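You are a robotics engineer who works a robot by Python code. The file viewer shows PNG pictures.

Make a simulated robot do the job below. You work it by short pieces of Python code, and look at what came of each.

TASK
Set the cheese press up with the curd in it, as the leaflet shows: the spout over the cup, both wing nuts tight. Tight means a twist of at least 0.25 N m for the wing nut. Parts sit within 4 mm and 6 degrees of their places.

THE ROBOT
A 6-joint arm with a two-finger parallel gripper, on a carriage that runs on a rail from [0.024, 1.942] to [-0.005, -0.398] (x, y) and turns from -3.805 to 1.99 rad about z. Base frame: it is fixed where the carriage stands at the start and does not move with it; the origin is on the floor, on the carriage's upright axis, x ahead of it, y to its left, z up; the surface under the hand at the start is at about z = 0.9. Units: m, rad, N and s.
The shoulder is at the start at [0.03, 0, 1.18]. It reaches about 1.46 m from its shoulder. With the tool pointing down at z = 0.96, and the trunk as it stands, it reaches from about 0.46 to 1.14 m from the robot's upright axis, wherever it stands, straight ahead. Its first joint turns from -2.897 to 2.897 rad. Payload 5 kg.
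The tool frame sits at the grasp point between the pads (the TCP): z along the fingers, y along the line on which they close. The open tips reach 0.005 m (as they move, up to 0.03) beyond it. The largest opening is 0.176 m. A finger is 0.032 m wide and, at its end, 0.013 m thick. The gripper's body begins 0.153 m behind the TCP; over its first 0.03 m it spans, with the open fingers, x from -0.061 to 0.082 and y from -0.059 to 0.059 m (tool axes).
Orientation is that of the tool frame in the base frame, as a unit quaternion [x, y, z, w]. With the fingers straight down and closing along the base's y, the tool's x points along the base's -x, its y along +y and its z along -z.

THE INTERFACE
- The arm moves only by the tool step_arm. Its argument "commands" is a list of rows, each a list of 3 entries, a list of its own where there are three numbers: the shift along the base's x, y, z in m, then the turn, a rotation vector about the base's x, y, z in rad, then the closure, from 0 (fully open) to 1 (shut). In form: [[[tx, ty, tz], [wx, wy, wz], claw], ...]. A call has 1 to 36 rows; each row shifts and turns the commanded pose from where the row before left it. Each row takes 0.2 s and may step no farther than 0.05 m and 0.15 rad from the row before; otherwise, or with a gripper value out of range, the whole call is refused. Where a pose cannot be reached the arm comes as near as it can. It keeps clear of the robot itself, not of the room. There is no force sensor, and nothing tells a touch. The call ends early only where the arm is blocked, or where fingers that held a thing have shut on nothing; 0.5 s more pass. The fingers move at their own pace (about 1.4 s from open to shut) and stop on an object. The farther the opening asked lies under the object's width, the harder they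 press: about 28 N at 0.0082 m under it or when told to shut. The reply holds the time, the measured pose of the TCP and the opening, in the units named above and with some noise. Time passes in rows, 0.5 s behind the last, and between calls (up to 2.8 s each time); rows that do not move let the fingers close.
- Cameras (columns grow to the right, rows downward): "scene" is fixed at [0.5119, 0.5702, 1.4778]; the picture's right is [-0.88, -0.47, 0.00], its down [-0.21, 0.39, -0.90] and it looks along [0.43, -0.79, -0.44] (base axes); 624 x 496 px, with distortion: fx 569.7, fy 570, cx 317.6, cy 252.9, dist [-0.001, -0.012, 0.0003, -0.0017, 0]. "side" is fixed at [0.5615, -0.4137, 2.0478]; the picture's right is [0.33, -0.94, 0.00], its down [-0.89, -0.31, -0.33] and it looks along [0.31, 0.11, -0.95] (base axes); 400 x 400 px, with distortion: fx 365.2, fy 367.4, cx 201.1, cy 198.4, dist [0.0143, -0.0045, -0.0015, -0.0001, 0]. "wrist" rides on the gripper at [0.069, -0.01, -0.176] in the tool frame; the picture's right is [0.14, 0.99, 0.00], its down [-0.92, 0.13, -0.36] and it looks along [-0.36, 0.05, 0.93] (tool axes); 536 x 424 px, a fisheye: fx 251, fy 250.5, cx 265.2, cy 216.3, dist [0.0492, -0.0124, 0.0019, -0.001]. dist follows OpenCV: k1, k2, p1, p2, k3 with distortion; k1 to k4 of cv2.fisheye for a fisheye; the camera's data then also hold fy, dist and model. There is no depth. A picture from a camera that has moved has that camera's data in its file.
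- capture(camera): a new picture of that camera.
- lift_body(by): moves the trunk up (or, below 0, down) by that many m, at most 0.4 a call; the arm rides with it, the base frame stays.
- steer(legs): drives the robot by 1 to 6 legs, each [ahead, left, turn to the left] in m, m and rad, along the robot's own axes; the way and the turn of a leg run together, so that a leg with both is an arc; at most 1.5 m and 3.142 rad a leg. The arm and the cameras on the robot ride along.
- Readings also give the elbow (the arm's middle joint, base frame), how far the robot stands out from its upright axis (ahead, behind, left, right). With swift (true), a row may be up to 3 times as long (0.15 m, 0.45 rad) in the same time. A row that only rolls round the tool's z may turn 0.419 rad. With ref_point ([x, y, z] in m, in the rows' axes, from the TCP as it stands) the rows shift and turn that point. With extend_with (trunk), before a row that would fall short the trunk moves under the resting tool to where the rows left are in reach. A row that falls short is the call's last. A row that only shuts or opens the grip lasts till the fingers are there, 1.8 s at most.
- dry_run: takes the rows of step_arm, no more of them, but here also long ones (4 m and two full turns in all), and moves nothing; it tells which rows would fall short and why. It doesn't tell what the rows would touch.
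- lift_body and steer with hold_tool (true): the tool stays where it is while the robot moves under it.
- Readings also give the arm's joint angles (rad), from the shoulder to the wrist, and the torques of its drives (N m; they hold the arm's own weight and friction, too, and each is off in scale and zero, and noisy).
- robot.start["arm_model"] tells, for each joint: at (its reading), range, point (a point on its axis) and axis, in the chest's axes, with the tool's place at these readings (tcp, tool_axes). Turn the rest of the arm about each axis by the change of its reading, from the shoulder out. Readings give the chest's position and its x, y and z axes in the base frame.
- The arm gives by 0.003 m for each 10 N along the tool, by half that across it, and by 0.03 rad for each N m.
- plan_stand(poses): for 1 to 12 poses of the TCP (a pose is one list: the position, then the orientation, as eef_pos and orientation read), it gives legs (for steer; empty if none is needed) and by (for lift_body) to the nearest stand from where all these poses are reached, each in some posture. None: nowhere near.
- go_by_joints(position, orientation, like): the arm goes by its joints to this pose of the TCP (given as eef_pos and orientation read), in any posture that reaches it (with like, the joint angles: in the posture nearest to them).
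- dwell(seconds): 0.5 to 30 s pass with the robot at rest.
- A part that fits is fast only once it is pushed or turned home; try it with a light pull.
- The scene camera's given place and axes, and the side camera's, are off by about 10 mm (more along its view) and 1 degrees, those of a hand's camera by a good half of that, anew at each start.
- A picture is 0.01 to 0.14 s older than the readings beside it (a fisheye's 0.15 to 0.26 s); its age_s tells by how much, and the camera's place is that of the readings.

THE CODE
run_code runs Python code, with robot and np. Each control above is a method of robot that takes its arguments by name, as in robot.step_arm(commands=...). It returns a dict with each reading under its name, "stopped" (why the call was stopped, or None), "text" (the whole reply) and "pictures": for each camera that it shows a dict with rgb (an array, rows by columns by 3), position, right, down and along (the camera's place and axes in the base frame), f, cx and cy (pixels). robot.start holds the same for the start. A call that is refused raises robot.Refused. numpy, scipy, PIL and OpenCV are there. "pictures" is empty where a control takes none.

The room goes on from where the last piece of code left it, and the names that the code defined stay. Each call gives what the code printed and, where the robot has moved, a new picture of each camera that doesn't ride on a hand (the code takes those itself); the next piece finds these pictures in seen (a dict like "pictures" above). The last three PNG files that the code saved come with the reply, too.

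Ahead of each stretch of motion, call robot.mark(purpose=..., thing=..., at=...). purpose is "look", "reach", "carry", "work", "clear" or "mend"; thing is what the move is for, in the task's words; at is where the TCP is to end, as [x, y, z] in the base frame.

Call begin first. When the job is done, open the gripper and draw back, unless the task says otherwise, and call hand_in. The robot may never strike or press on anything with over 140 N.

Request:
begin()

```text
The code runs in /workdir/runs/start0.
clock: 0.0
eef_pos: [0.8302, -0.0612, 1.2008]
orientation: [0.0, 1.0, 0.001, 0.0]
grip_width: 0.176
joint angles: [0.077, 0.531, 0.0, 1.534, 0.0, 1.077, -0.077]
joint torques: [-1.09, -50.08, 2.53, -30.59, -0.12, -0.78, 0.19]
elbow: [0.3973, -0.0298, 1.7179]
trunk travel left (down, up): [-0.147, 0.203]
robot x, y, heading: [-0.0005, 0.0021, 0.002]
stands out: [0.892, 0.247, 2.174, 0.63]
chest position: [-0.0003, 0.0009, 1.1791]
chest axes: [[1.0, 0.0, 0.0], [0.0, 1.0, 0.0], [0.0, 0.0, 1.0]]
at 0 s; pictures: scene, side
```

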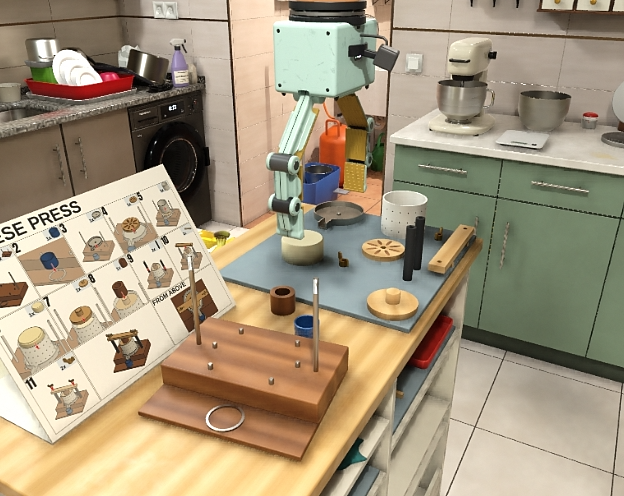

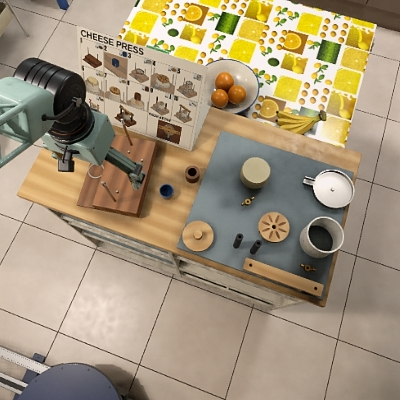

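```python
from PIL import Image
import cv2, json
print({k:v for k,v in robot.start.items() if k not in('pictures',)})
P0={}
for c in ['scene','side','wrist']:
    r=robot.capture(camera=c)
    p=r['pictures'][c]; P0[c]=p
    print(c,{k:v for k,v in p.items() if k!='rgb'})
def save(img,name,s=1,box=None):
    im=Image.fromarray(np.asarray(img).astype(np.uint8))
    if box: im=im.crop(box)
    im=im.resize((int(im.width*s),int(im.height*s)),Image.LANCZOS)
    im.save(name)
save(P0['scene']['rgb'],'a.png',4,(0,150,260,460))
save(P0['side']['rgb'],'b.png',3)
save(P0['wrist']['rgb'],'c.png',2.4)
```

```text
{'stopped': None, 'text': 'clock: 0.0\neef_pos: [0.8302, -0.0612, 1.2008]\norientation: [0.0, 1.0, 0.001, 0.0]\ngrip_width: 0.176\njoint angles: [0.077, 0.531, 0.0, 1.534, 0.0, 1.077, -0.077]\njoint torques: [-1.09, -50.08, 2.53, -30.59, -0.12, -0.78, 0.19]\nelbow: [0.3973, -0.0298, 1.7179]\ntrunk travel left (down, up): [-0.147, 0.203]\nrobot x, y, heading: [-0.0005, 0.0021, 0.002]\nstands out: [0.892, 0.247, 2.174, 0.63]\nchest position: [-0.0003, 0.0009, 1.1791]\nchest axes: [[1.0, 0.0, 0.0], [0.0, 1.0, 0.0], [0.0, 0.0, 1.0]]', 'clock': 0.0, 'eef_pos': [0.8302, -0.0612, 1.2008], 'orientation': [0.0, 1.0, 0.001, 0.0], 'grip_width': 0.176, 'joint angles': [0.077, 0.531, 0.0, 1.534, 0.0, 1.077, -0.077], 'joint torques': [-1.09, -50.08, 2.53, -30.59, -0.12, -0.78, 0.19], 'elbow': [0.3973, -0.0298, 1.7179], 'trunk travel left (down, up)': [-0.147, 0.203], 'robot x, y, heading': [-0.0005, 0.0021, 0.002], 'stands out': [0.892, 0.247, 2.174, 0.63], 'chest position': [-0.0003, 0.0009, 1.1791], 'chest axes': [[1.0, 0.0, 0.0], [0.0, 1.0, 0.0], [0.0, 0.0, 1.0]], 'arm_model': {'at': [0.07679, 0.53093, 0.0, 1.53345, 0.0, 1.07722, -0.07679], 'range': [[-2.86234, 2.86234], [-1.46608,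 2.05949], [0.0, 0.0], [0.03491, 2.56563], [-2.86234, 2.86234], [-2.00713, 2.00713], [-3.00197, 3.00197]], 'point': [[0.03, 0.0, -0.178], [0.03, 0.0, 0.0], [0.1284, -0.0076, 0.1681], [0.3966, -0.0282, 0.5374], [0.5501, -0.04, 0.5057], [0.8309, -0.0616, 0.3541], [0.8309, -0.0616, 0.2841]], 'axis': [[0.0, 0.0, -1.0], [0.0767, 0.9971, 0.0], [0.0, 0.0, 0.0], [0.0767, 0.9971, 0.0], [0.878, -0.0675, -0.4738], [0.0766, 0.9971, 0.0], [-0.0001, 0.0, -1.0]], 'slides': [False, False, False, False, False, False, False], 'tcp': [0.8309, -0.0616, 0.0211], 'tool_axes': [[-1.0, -0.0001, 0.0001], [-0.0001, 1.0, 0.0], [-0.0001, 0.0, -1.0]]}}
scene {'position': array([0.5119, 0.5702, 1.4778]), 'right': array([-0.8802, -0.4746,  0.    ]), 'down': array([-0.21  ,  0.3895, -0.8968]), 'along': array([ 0.4256, -0.7893, -0.4425]), 'f': 569.7, 'cx': 317.6, 'cy': 252.9, 'fy': 570.0, 'dist': array([-0.001 , -0.012 ,  0.0003, -0.0017,  0.    ]), 'model': 'radial', 'age_s': 0.038}
side {'position': array([ 0.5615, -0.4137,  2.0478]), 'right': array([ 0.3305, -0.9438,  0.    ]), 'down': array([-0.8926, -0.3126, -0.325 ]), 'along': array([ 0.3067,  0.1074, -0.9457]), 'f': 365.2, 'cx': 201.1, 'cy': 198.4, 'fy': 367.4, 'dist': array([ 0.0143, -0.0045, -0.0015, -0.0001,  0.    ]), 'model': 'radial', 'age_s': 0.023}
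wrist {'position': array([ 0.7613, -0.0718,  1.3767]), 'right': array([-0.1369,  0.9906, -0.    ]), 'down': array([0.9233, 0.1276, 0.3622]), 'along': array([ 0.3588,  0.0496, -0.9321]), 'f': 251.0, 'cx': 265.2, 'cy': 216.3, 'fy': 250.5, 'dist': array([ 0.0492, -0.0124,  0.0019, -0.001 ]), 'model': 'fisheye', 'age_s': 0.178}
at 0 s; pictures: a.png, b.png, c.png
```

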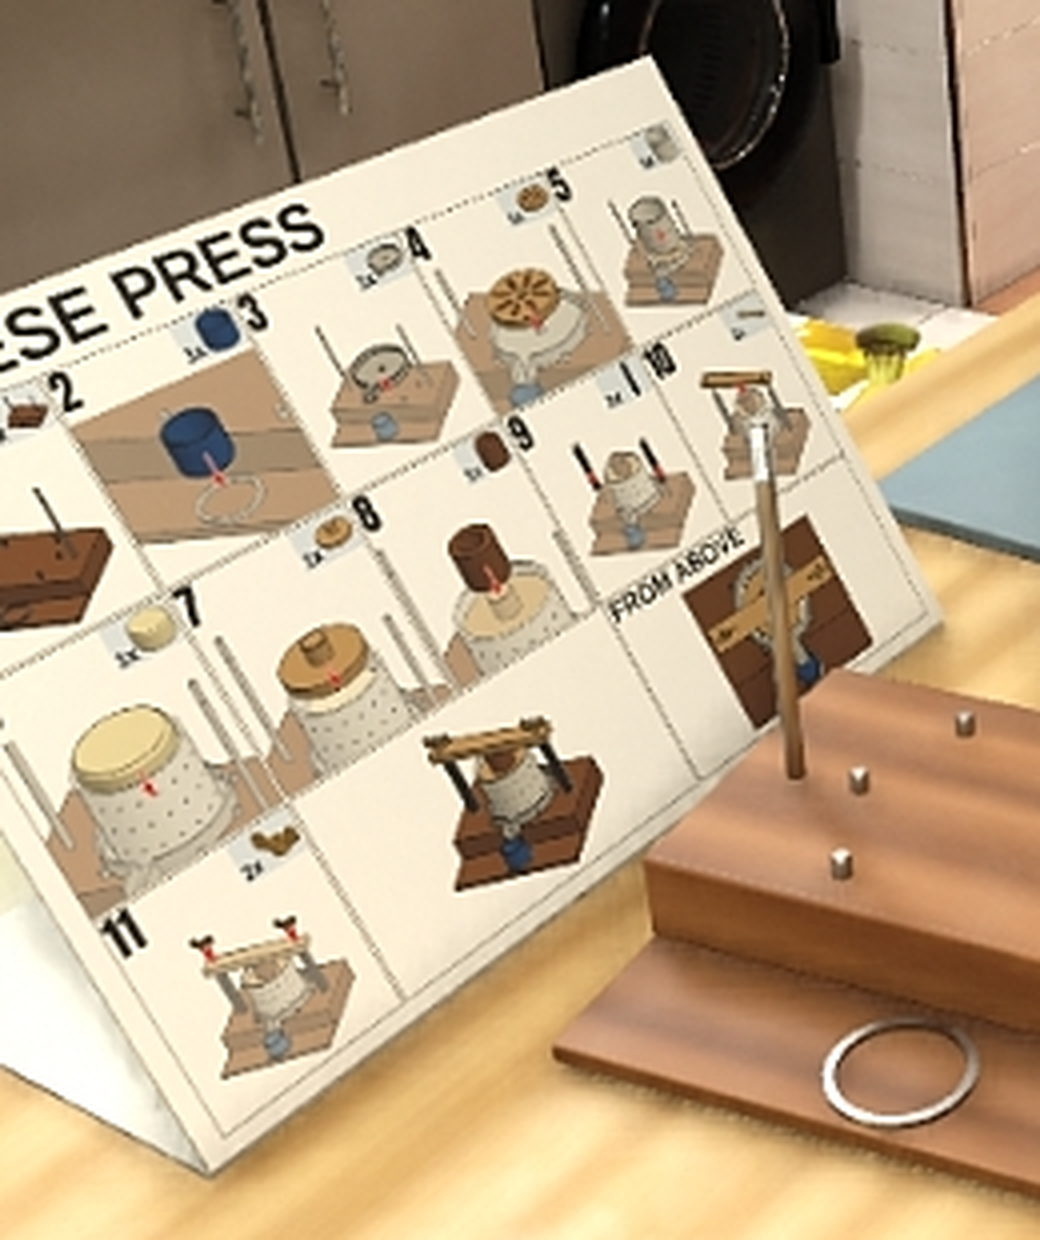

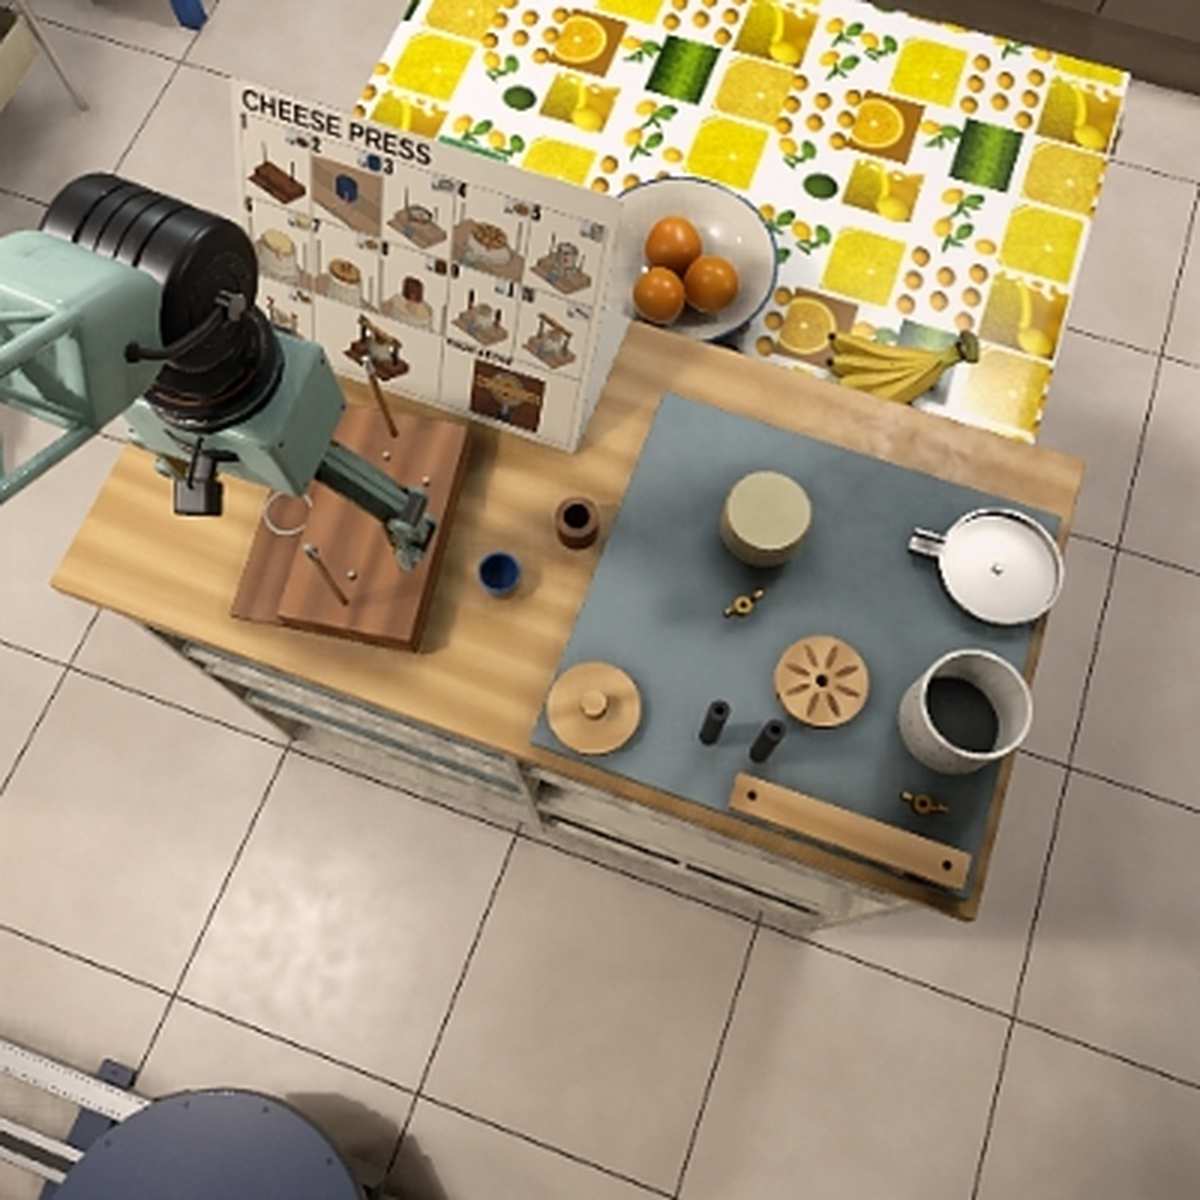

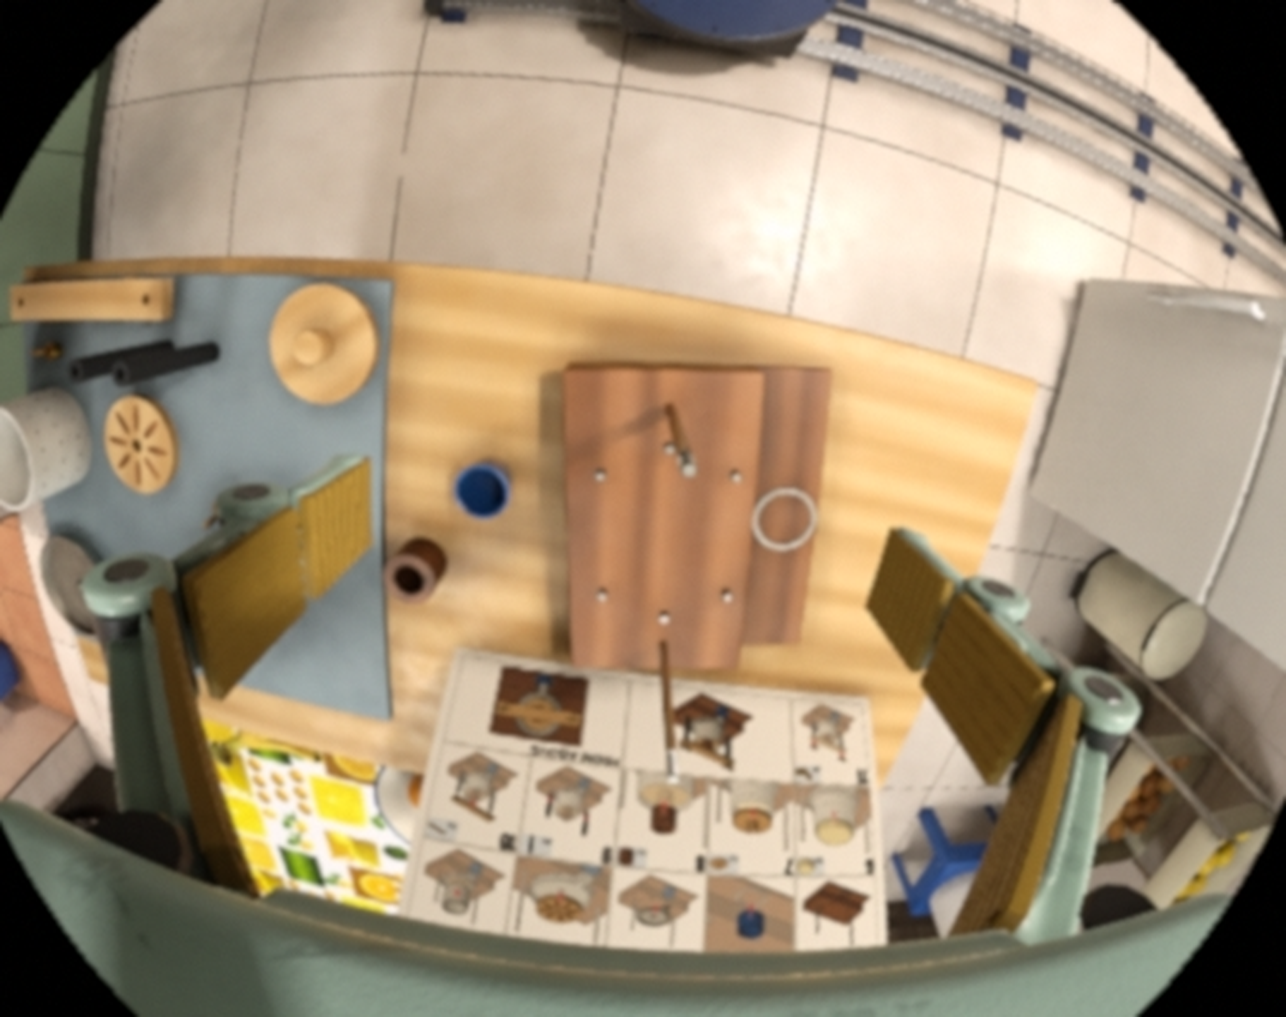

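```python
def cap(c,n=6):
    ims=[]
    for i in range(n):
        r=robot.capture(camera=c); p=r['pictures'][c]; ims.append(p['rgb'].astype(float))
    p=dict(p); p['rgb']=np.mean(ims,0); p['r']={k:v for k,v in r.items() if k not in('pictures','text')}
    return p
A0={c:cap(c,12) for c in ['scene','side','wrist']}
print(A0['wrist']['r'])
save(A0['scene']['rgb'],'a.png',7,(60,180,230,350))
save(A0['scene']['rgb'],'b.png',7,(0,270,180,440))
save(A0['scene']['rgb'],'c.png',5.5,(250,170,490,350))
```

```text
{'stopped': None, 'taken': ''}
at 0 s; pictures: a.png, b.png, c.png
```

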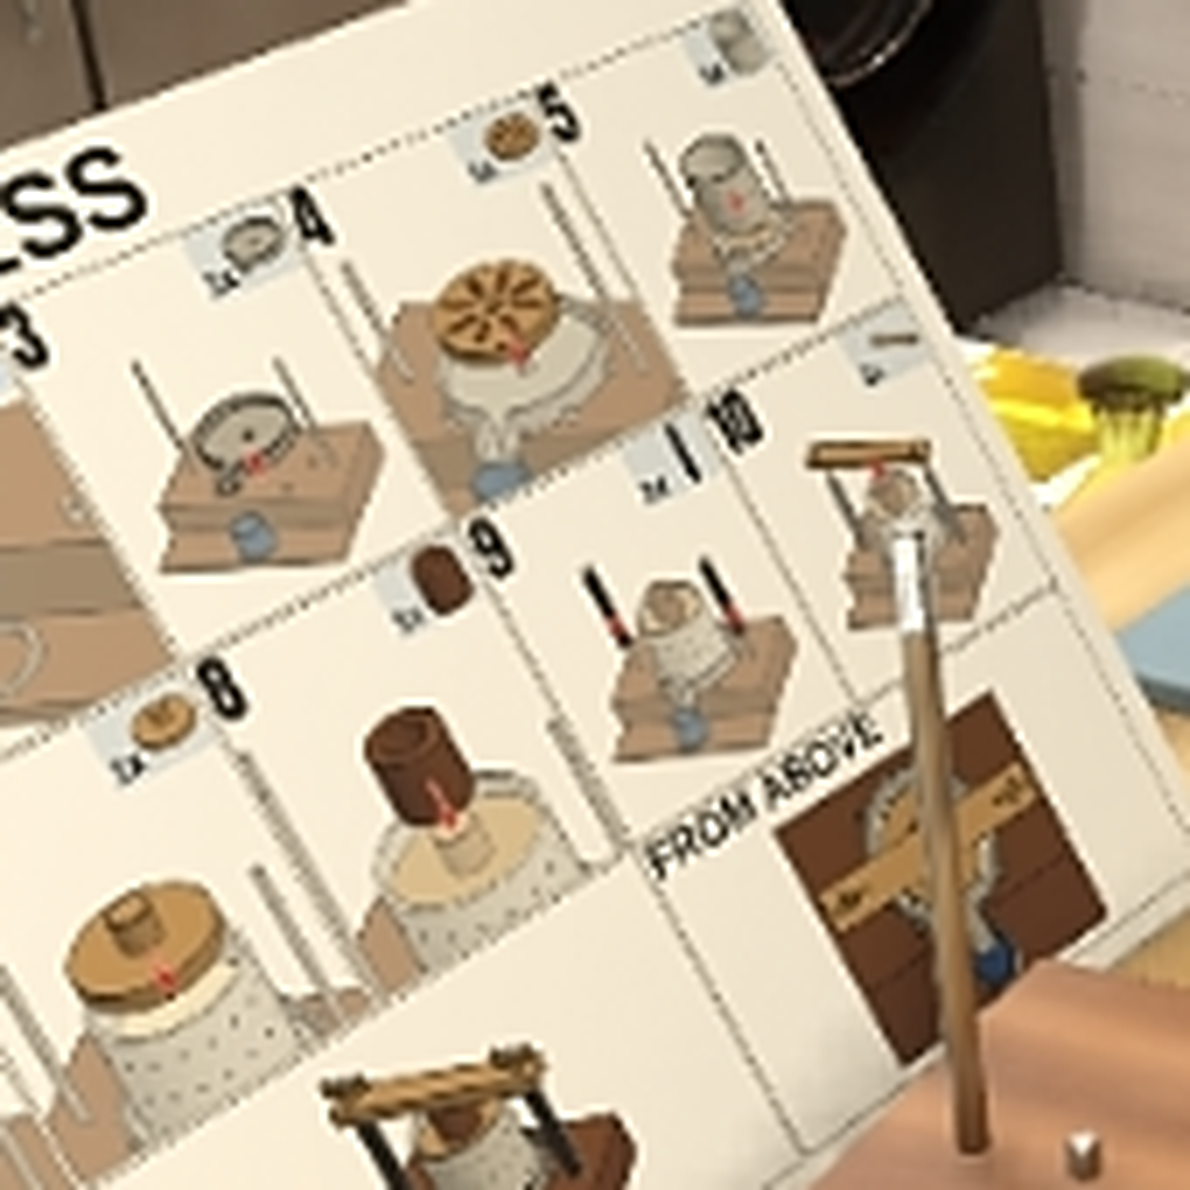

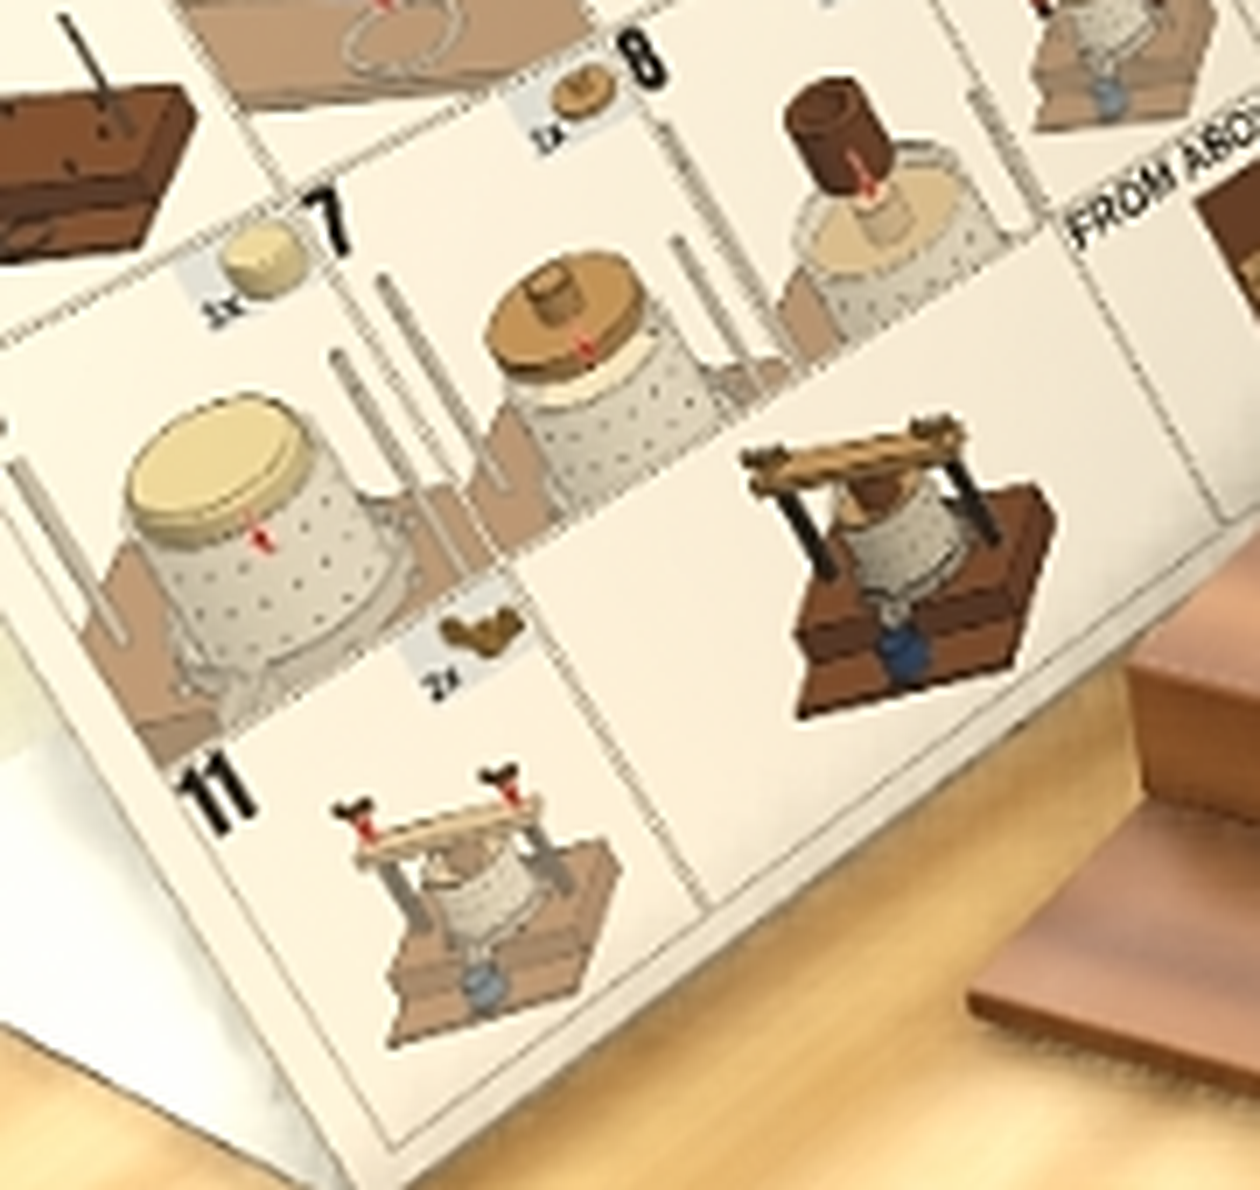

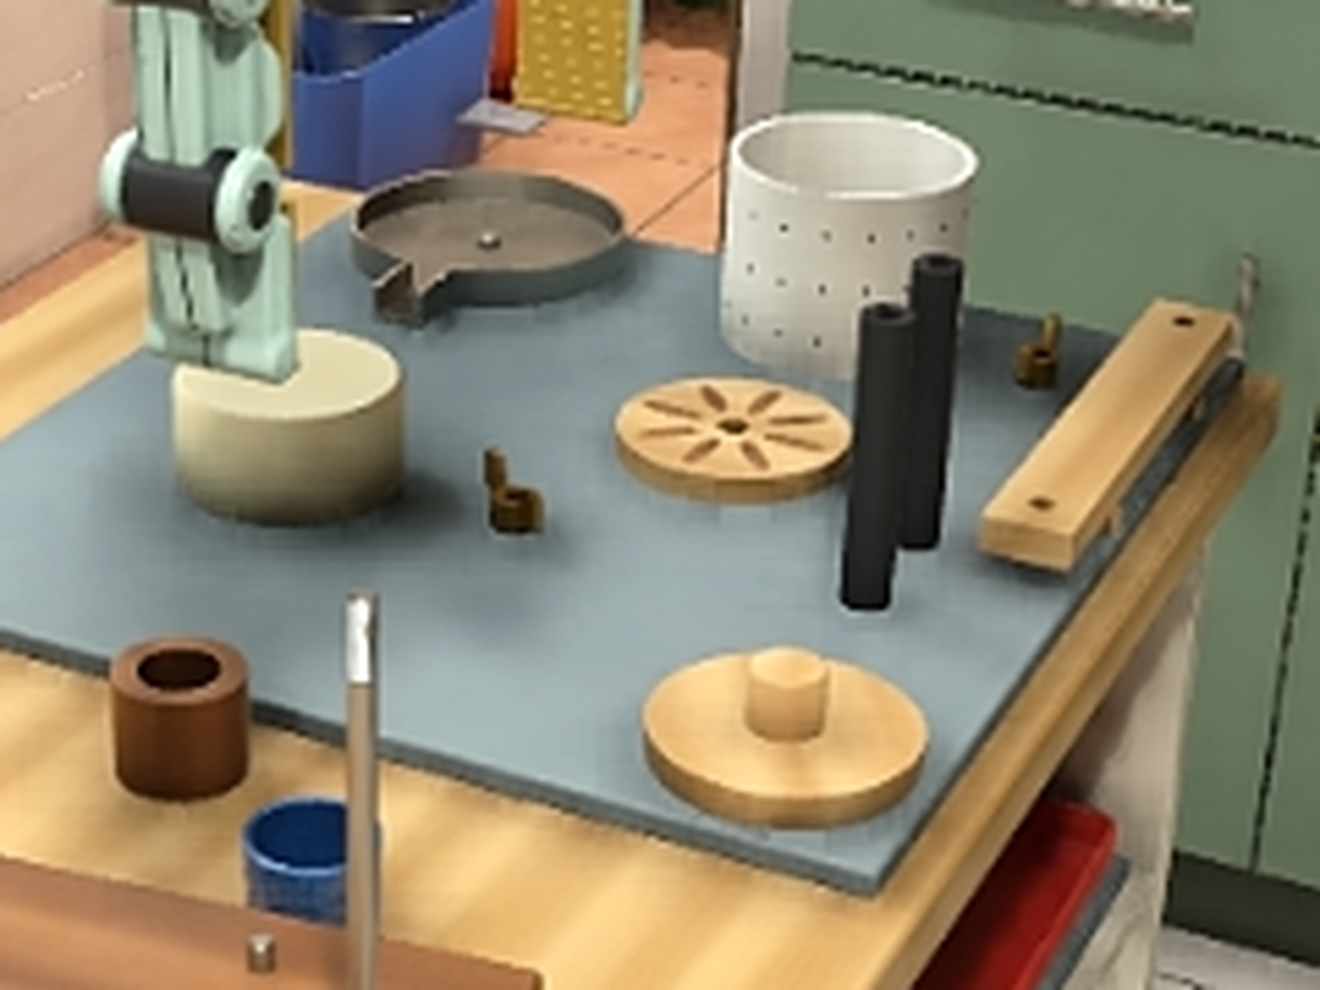

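```python
save(A0['side']['rgb'],'a.png',7,(170,125,370,310))
save(A0['side']['rgb'],'b.png',8,(60,105,220,230))
save(A0['scene']['rgb'],'c.png',6,(130,250,360,470))
```

```text
at 0 s; pictures: a.png, b.png, c.png
```

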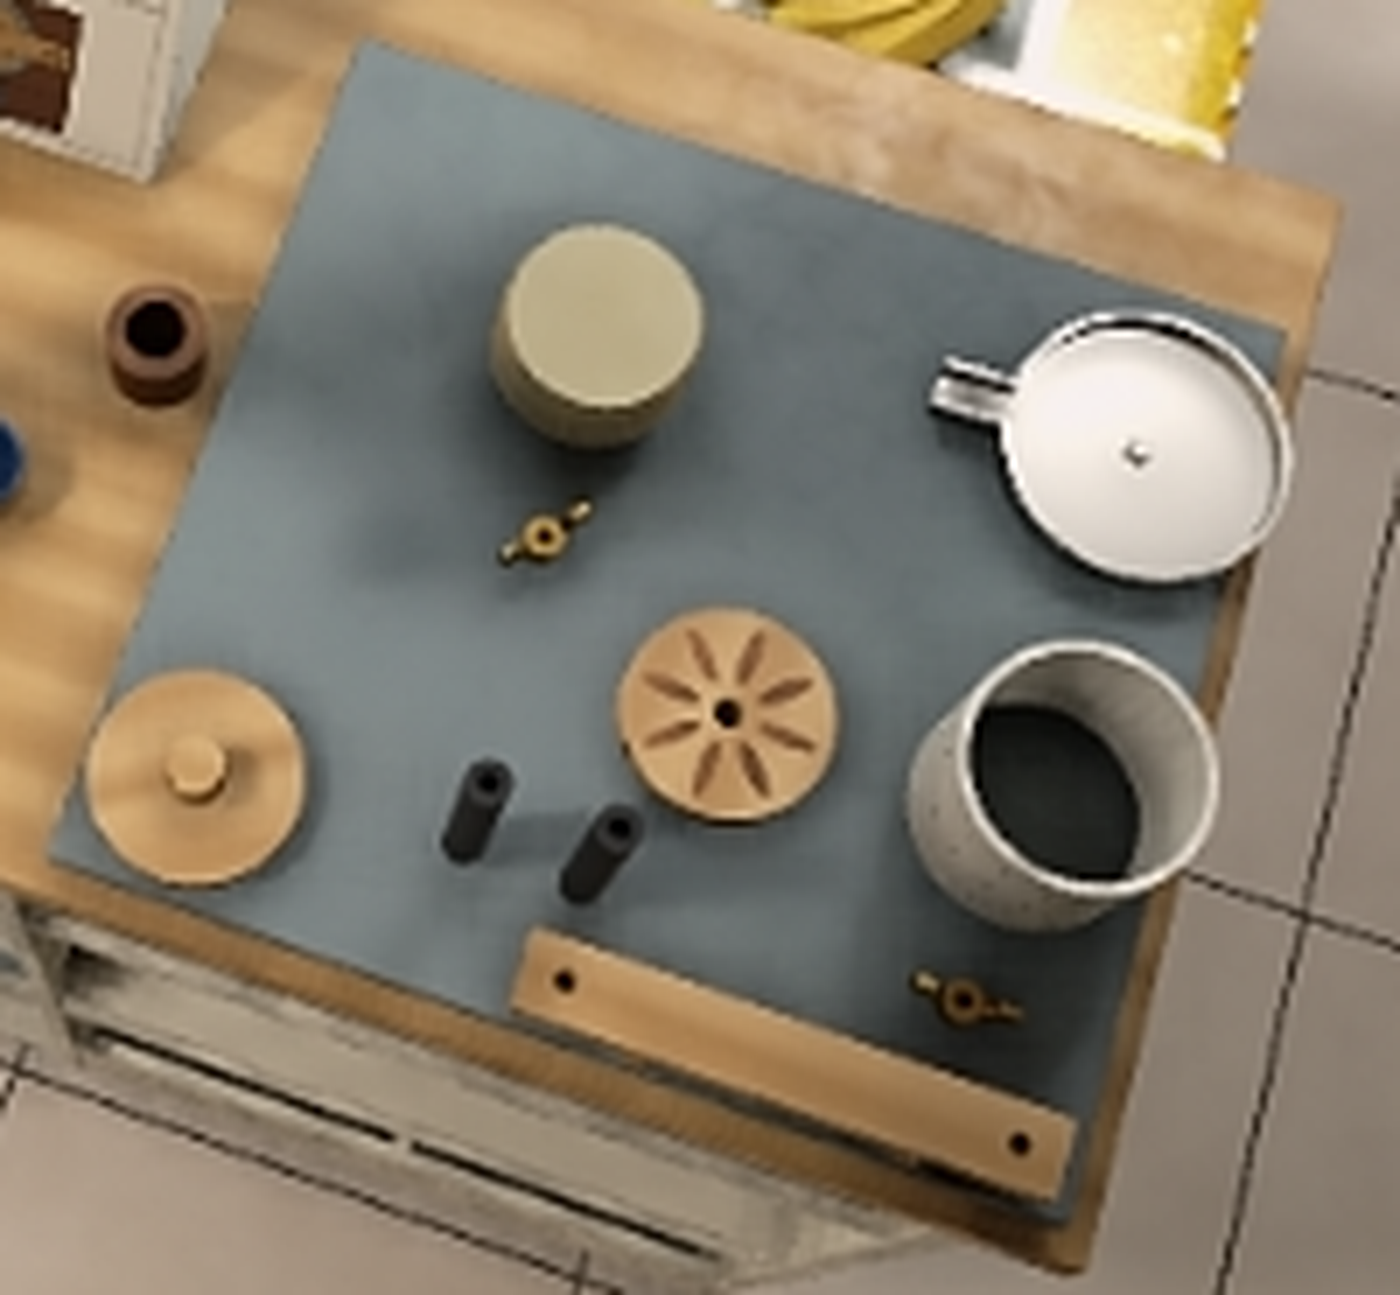

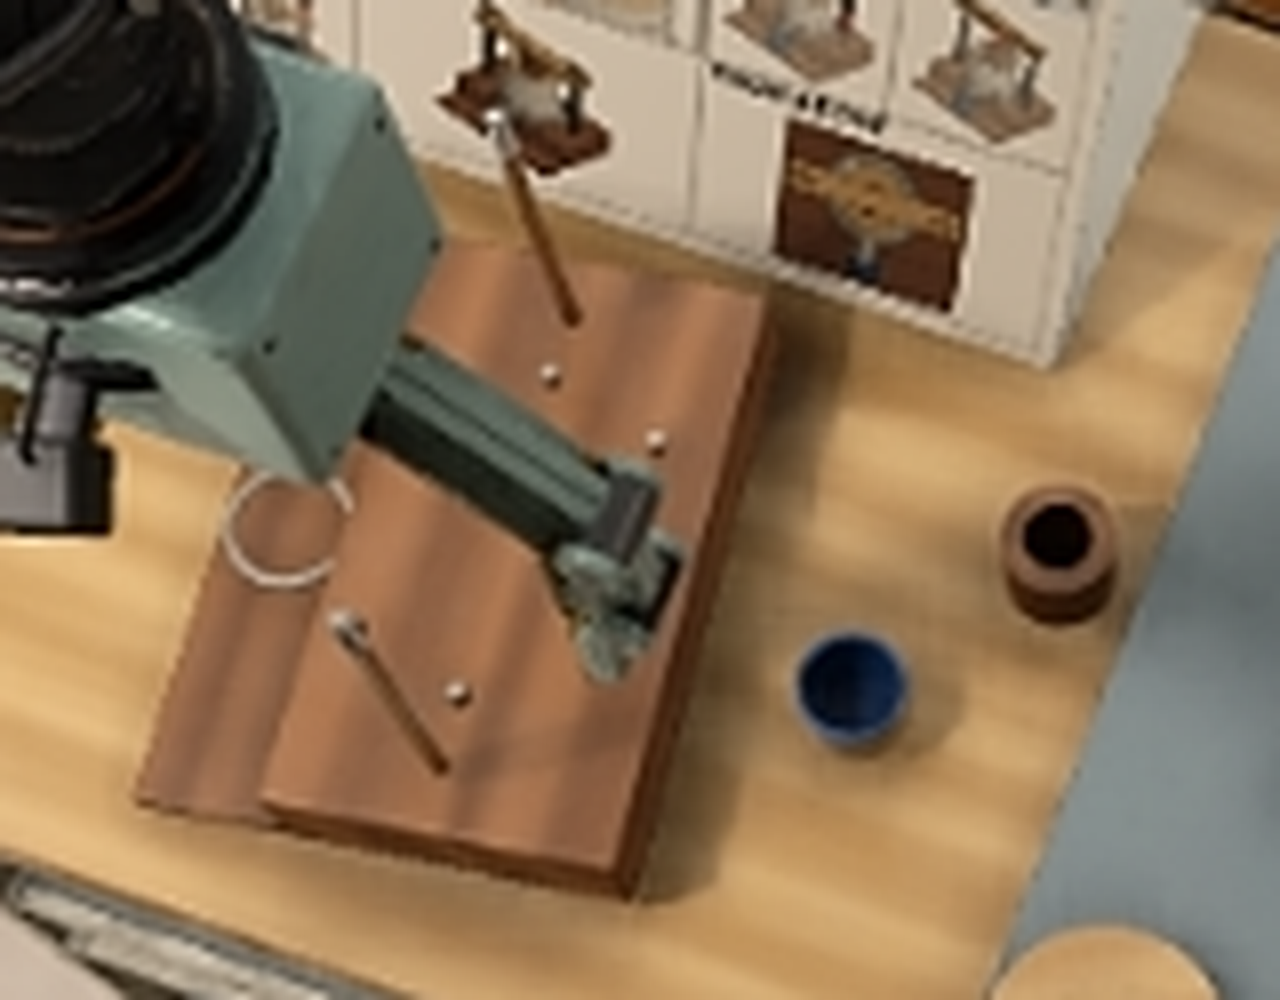

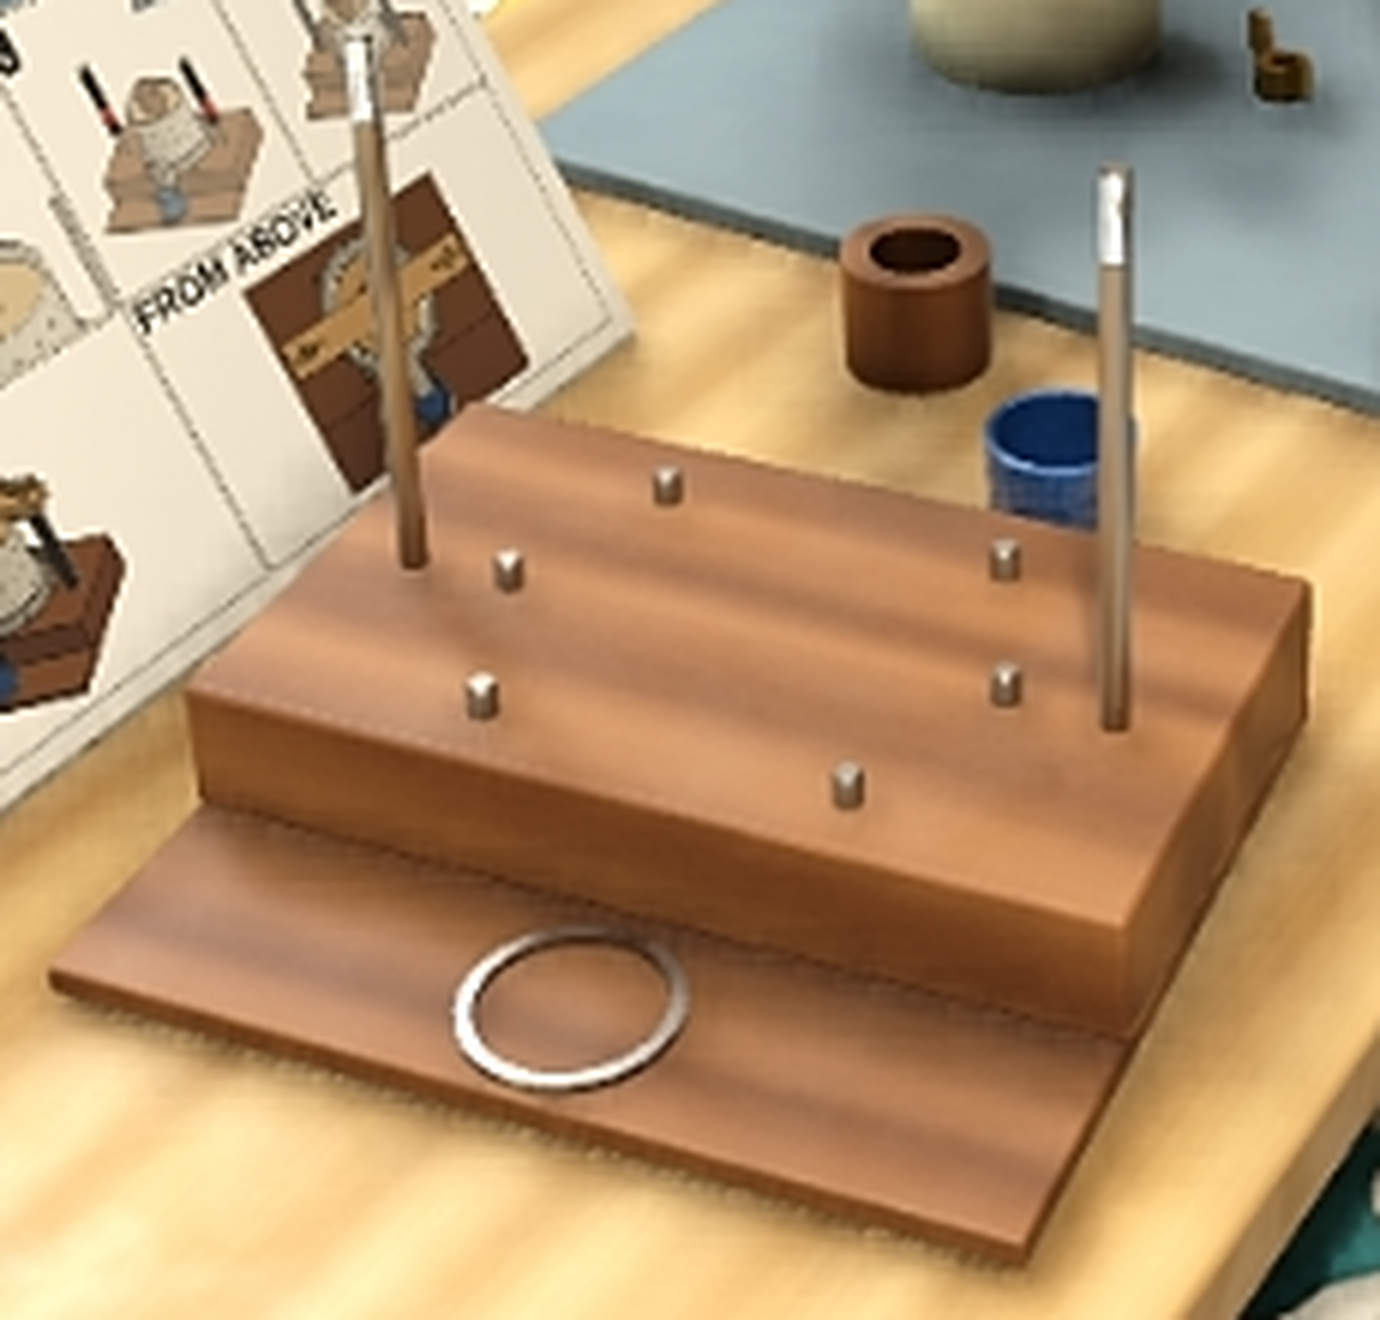

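```python
save(A0['wrist']['rgb'],'a.png',7,(180,140,360,335))
save(A0['wrist']['rgb'],'b.png',6,(0,100,220,310))
```

```text
at 0 s; pictures: a.png, b.png
```

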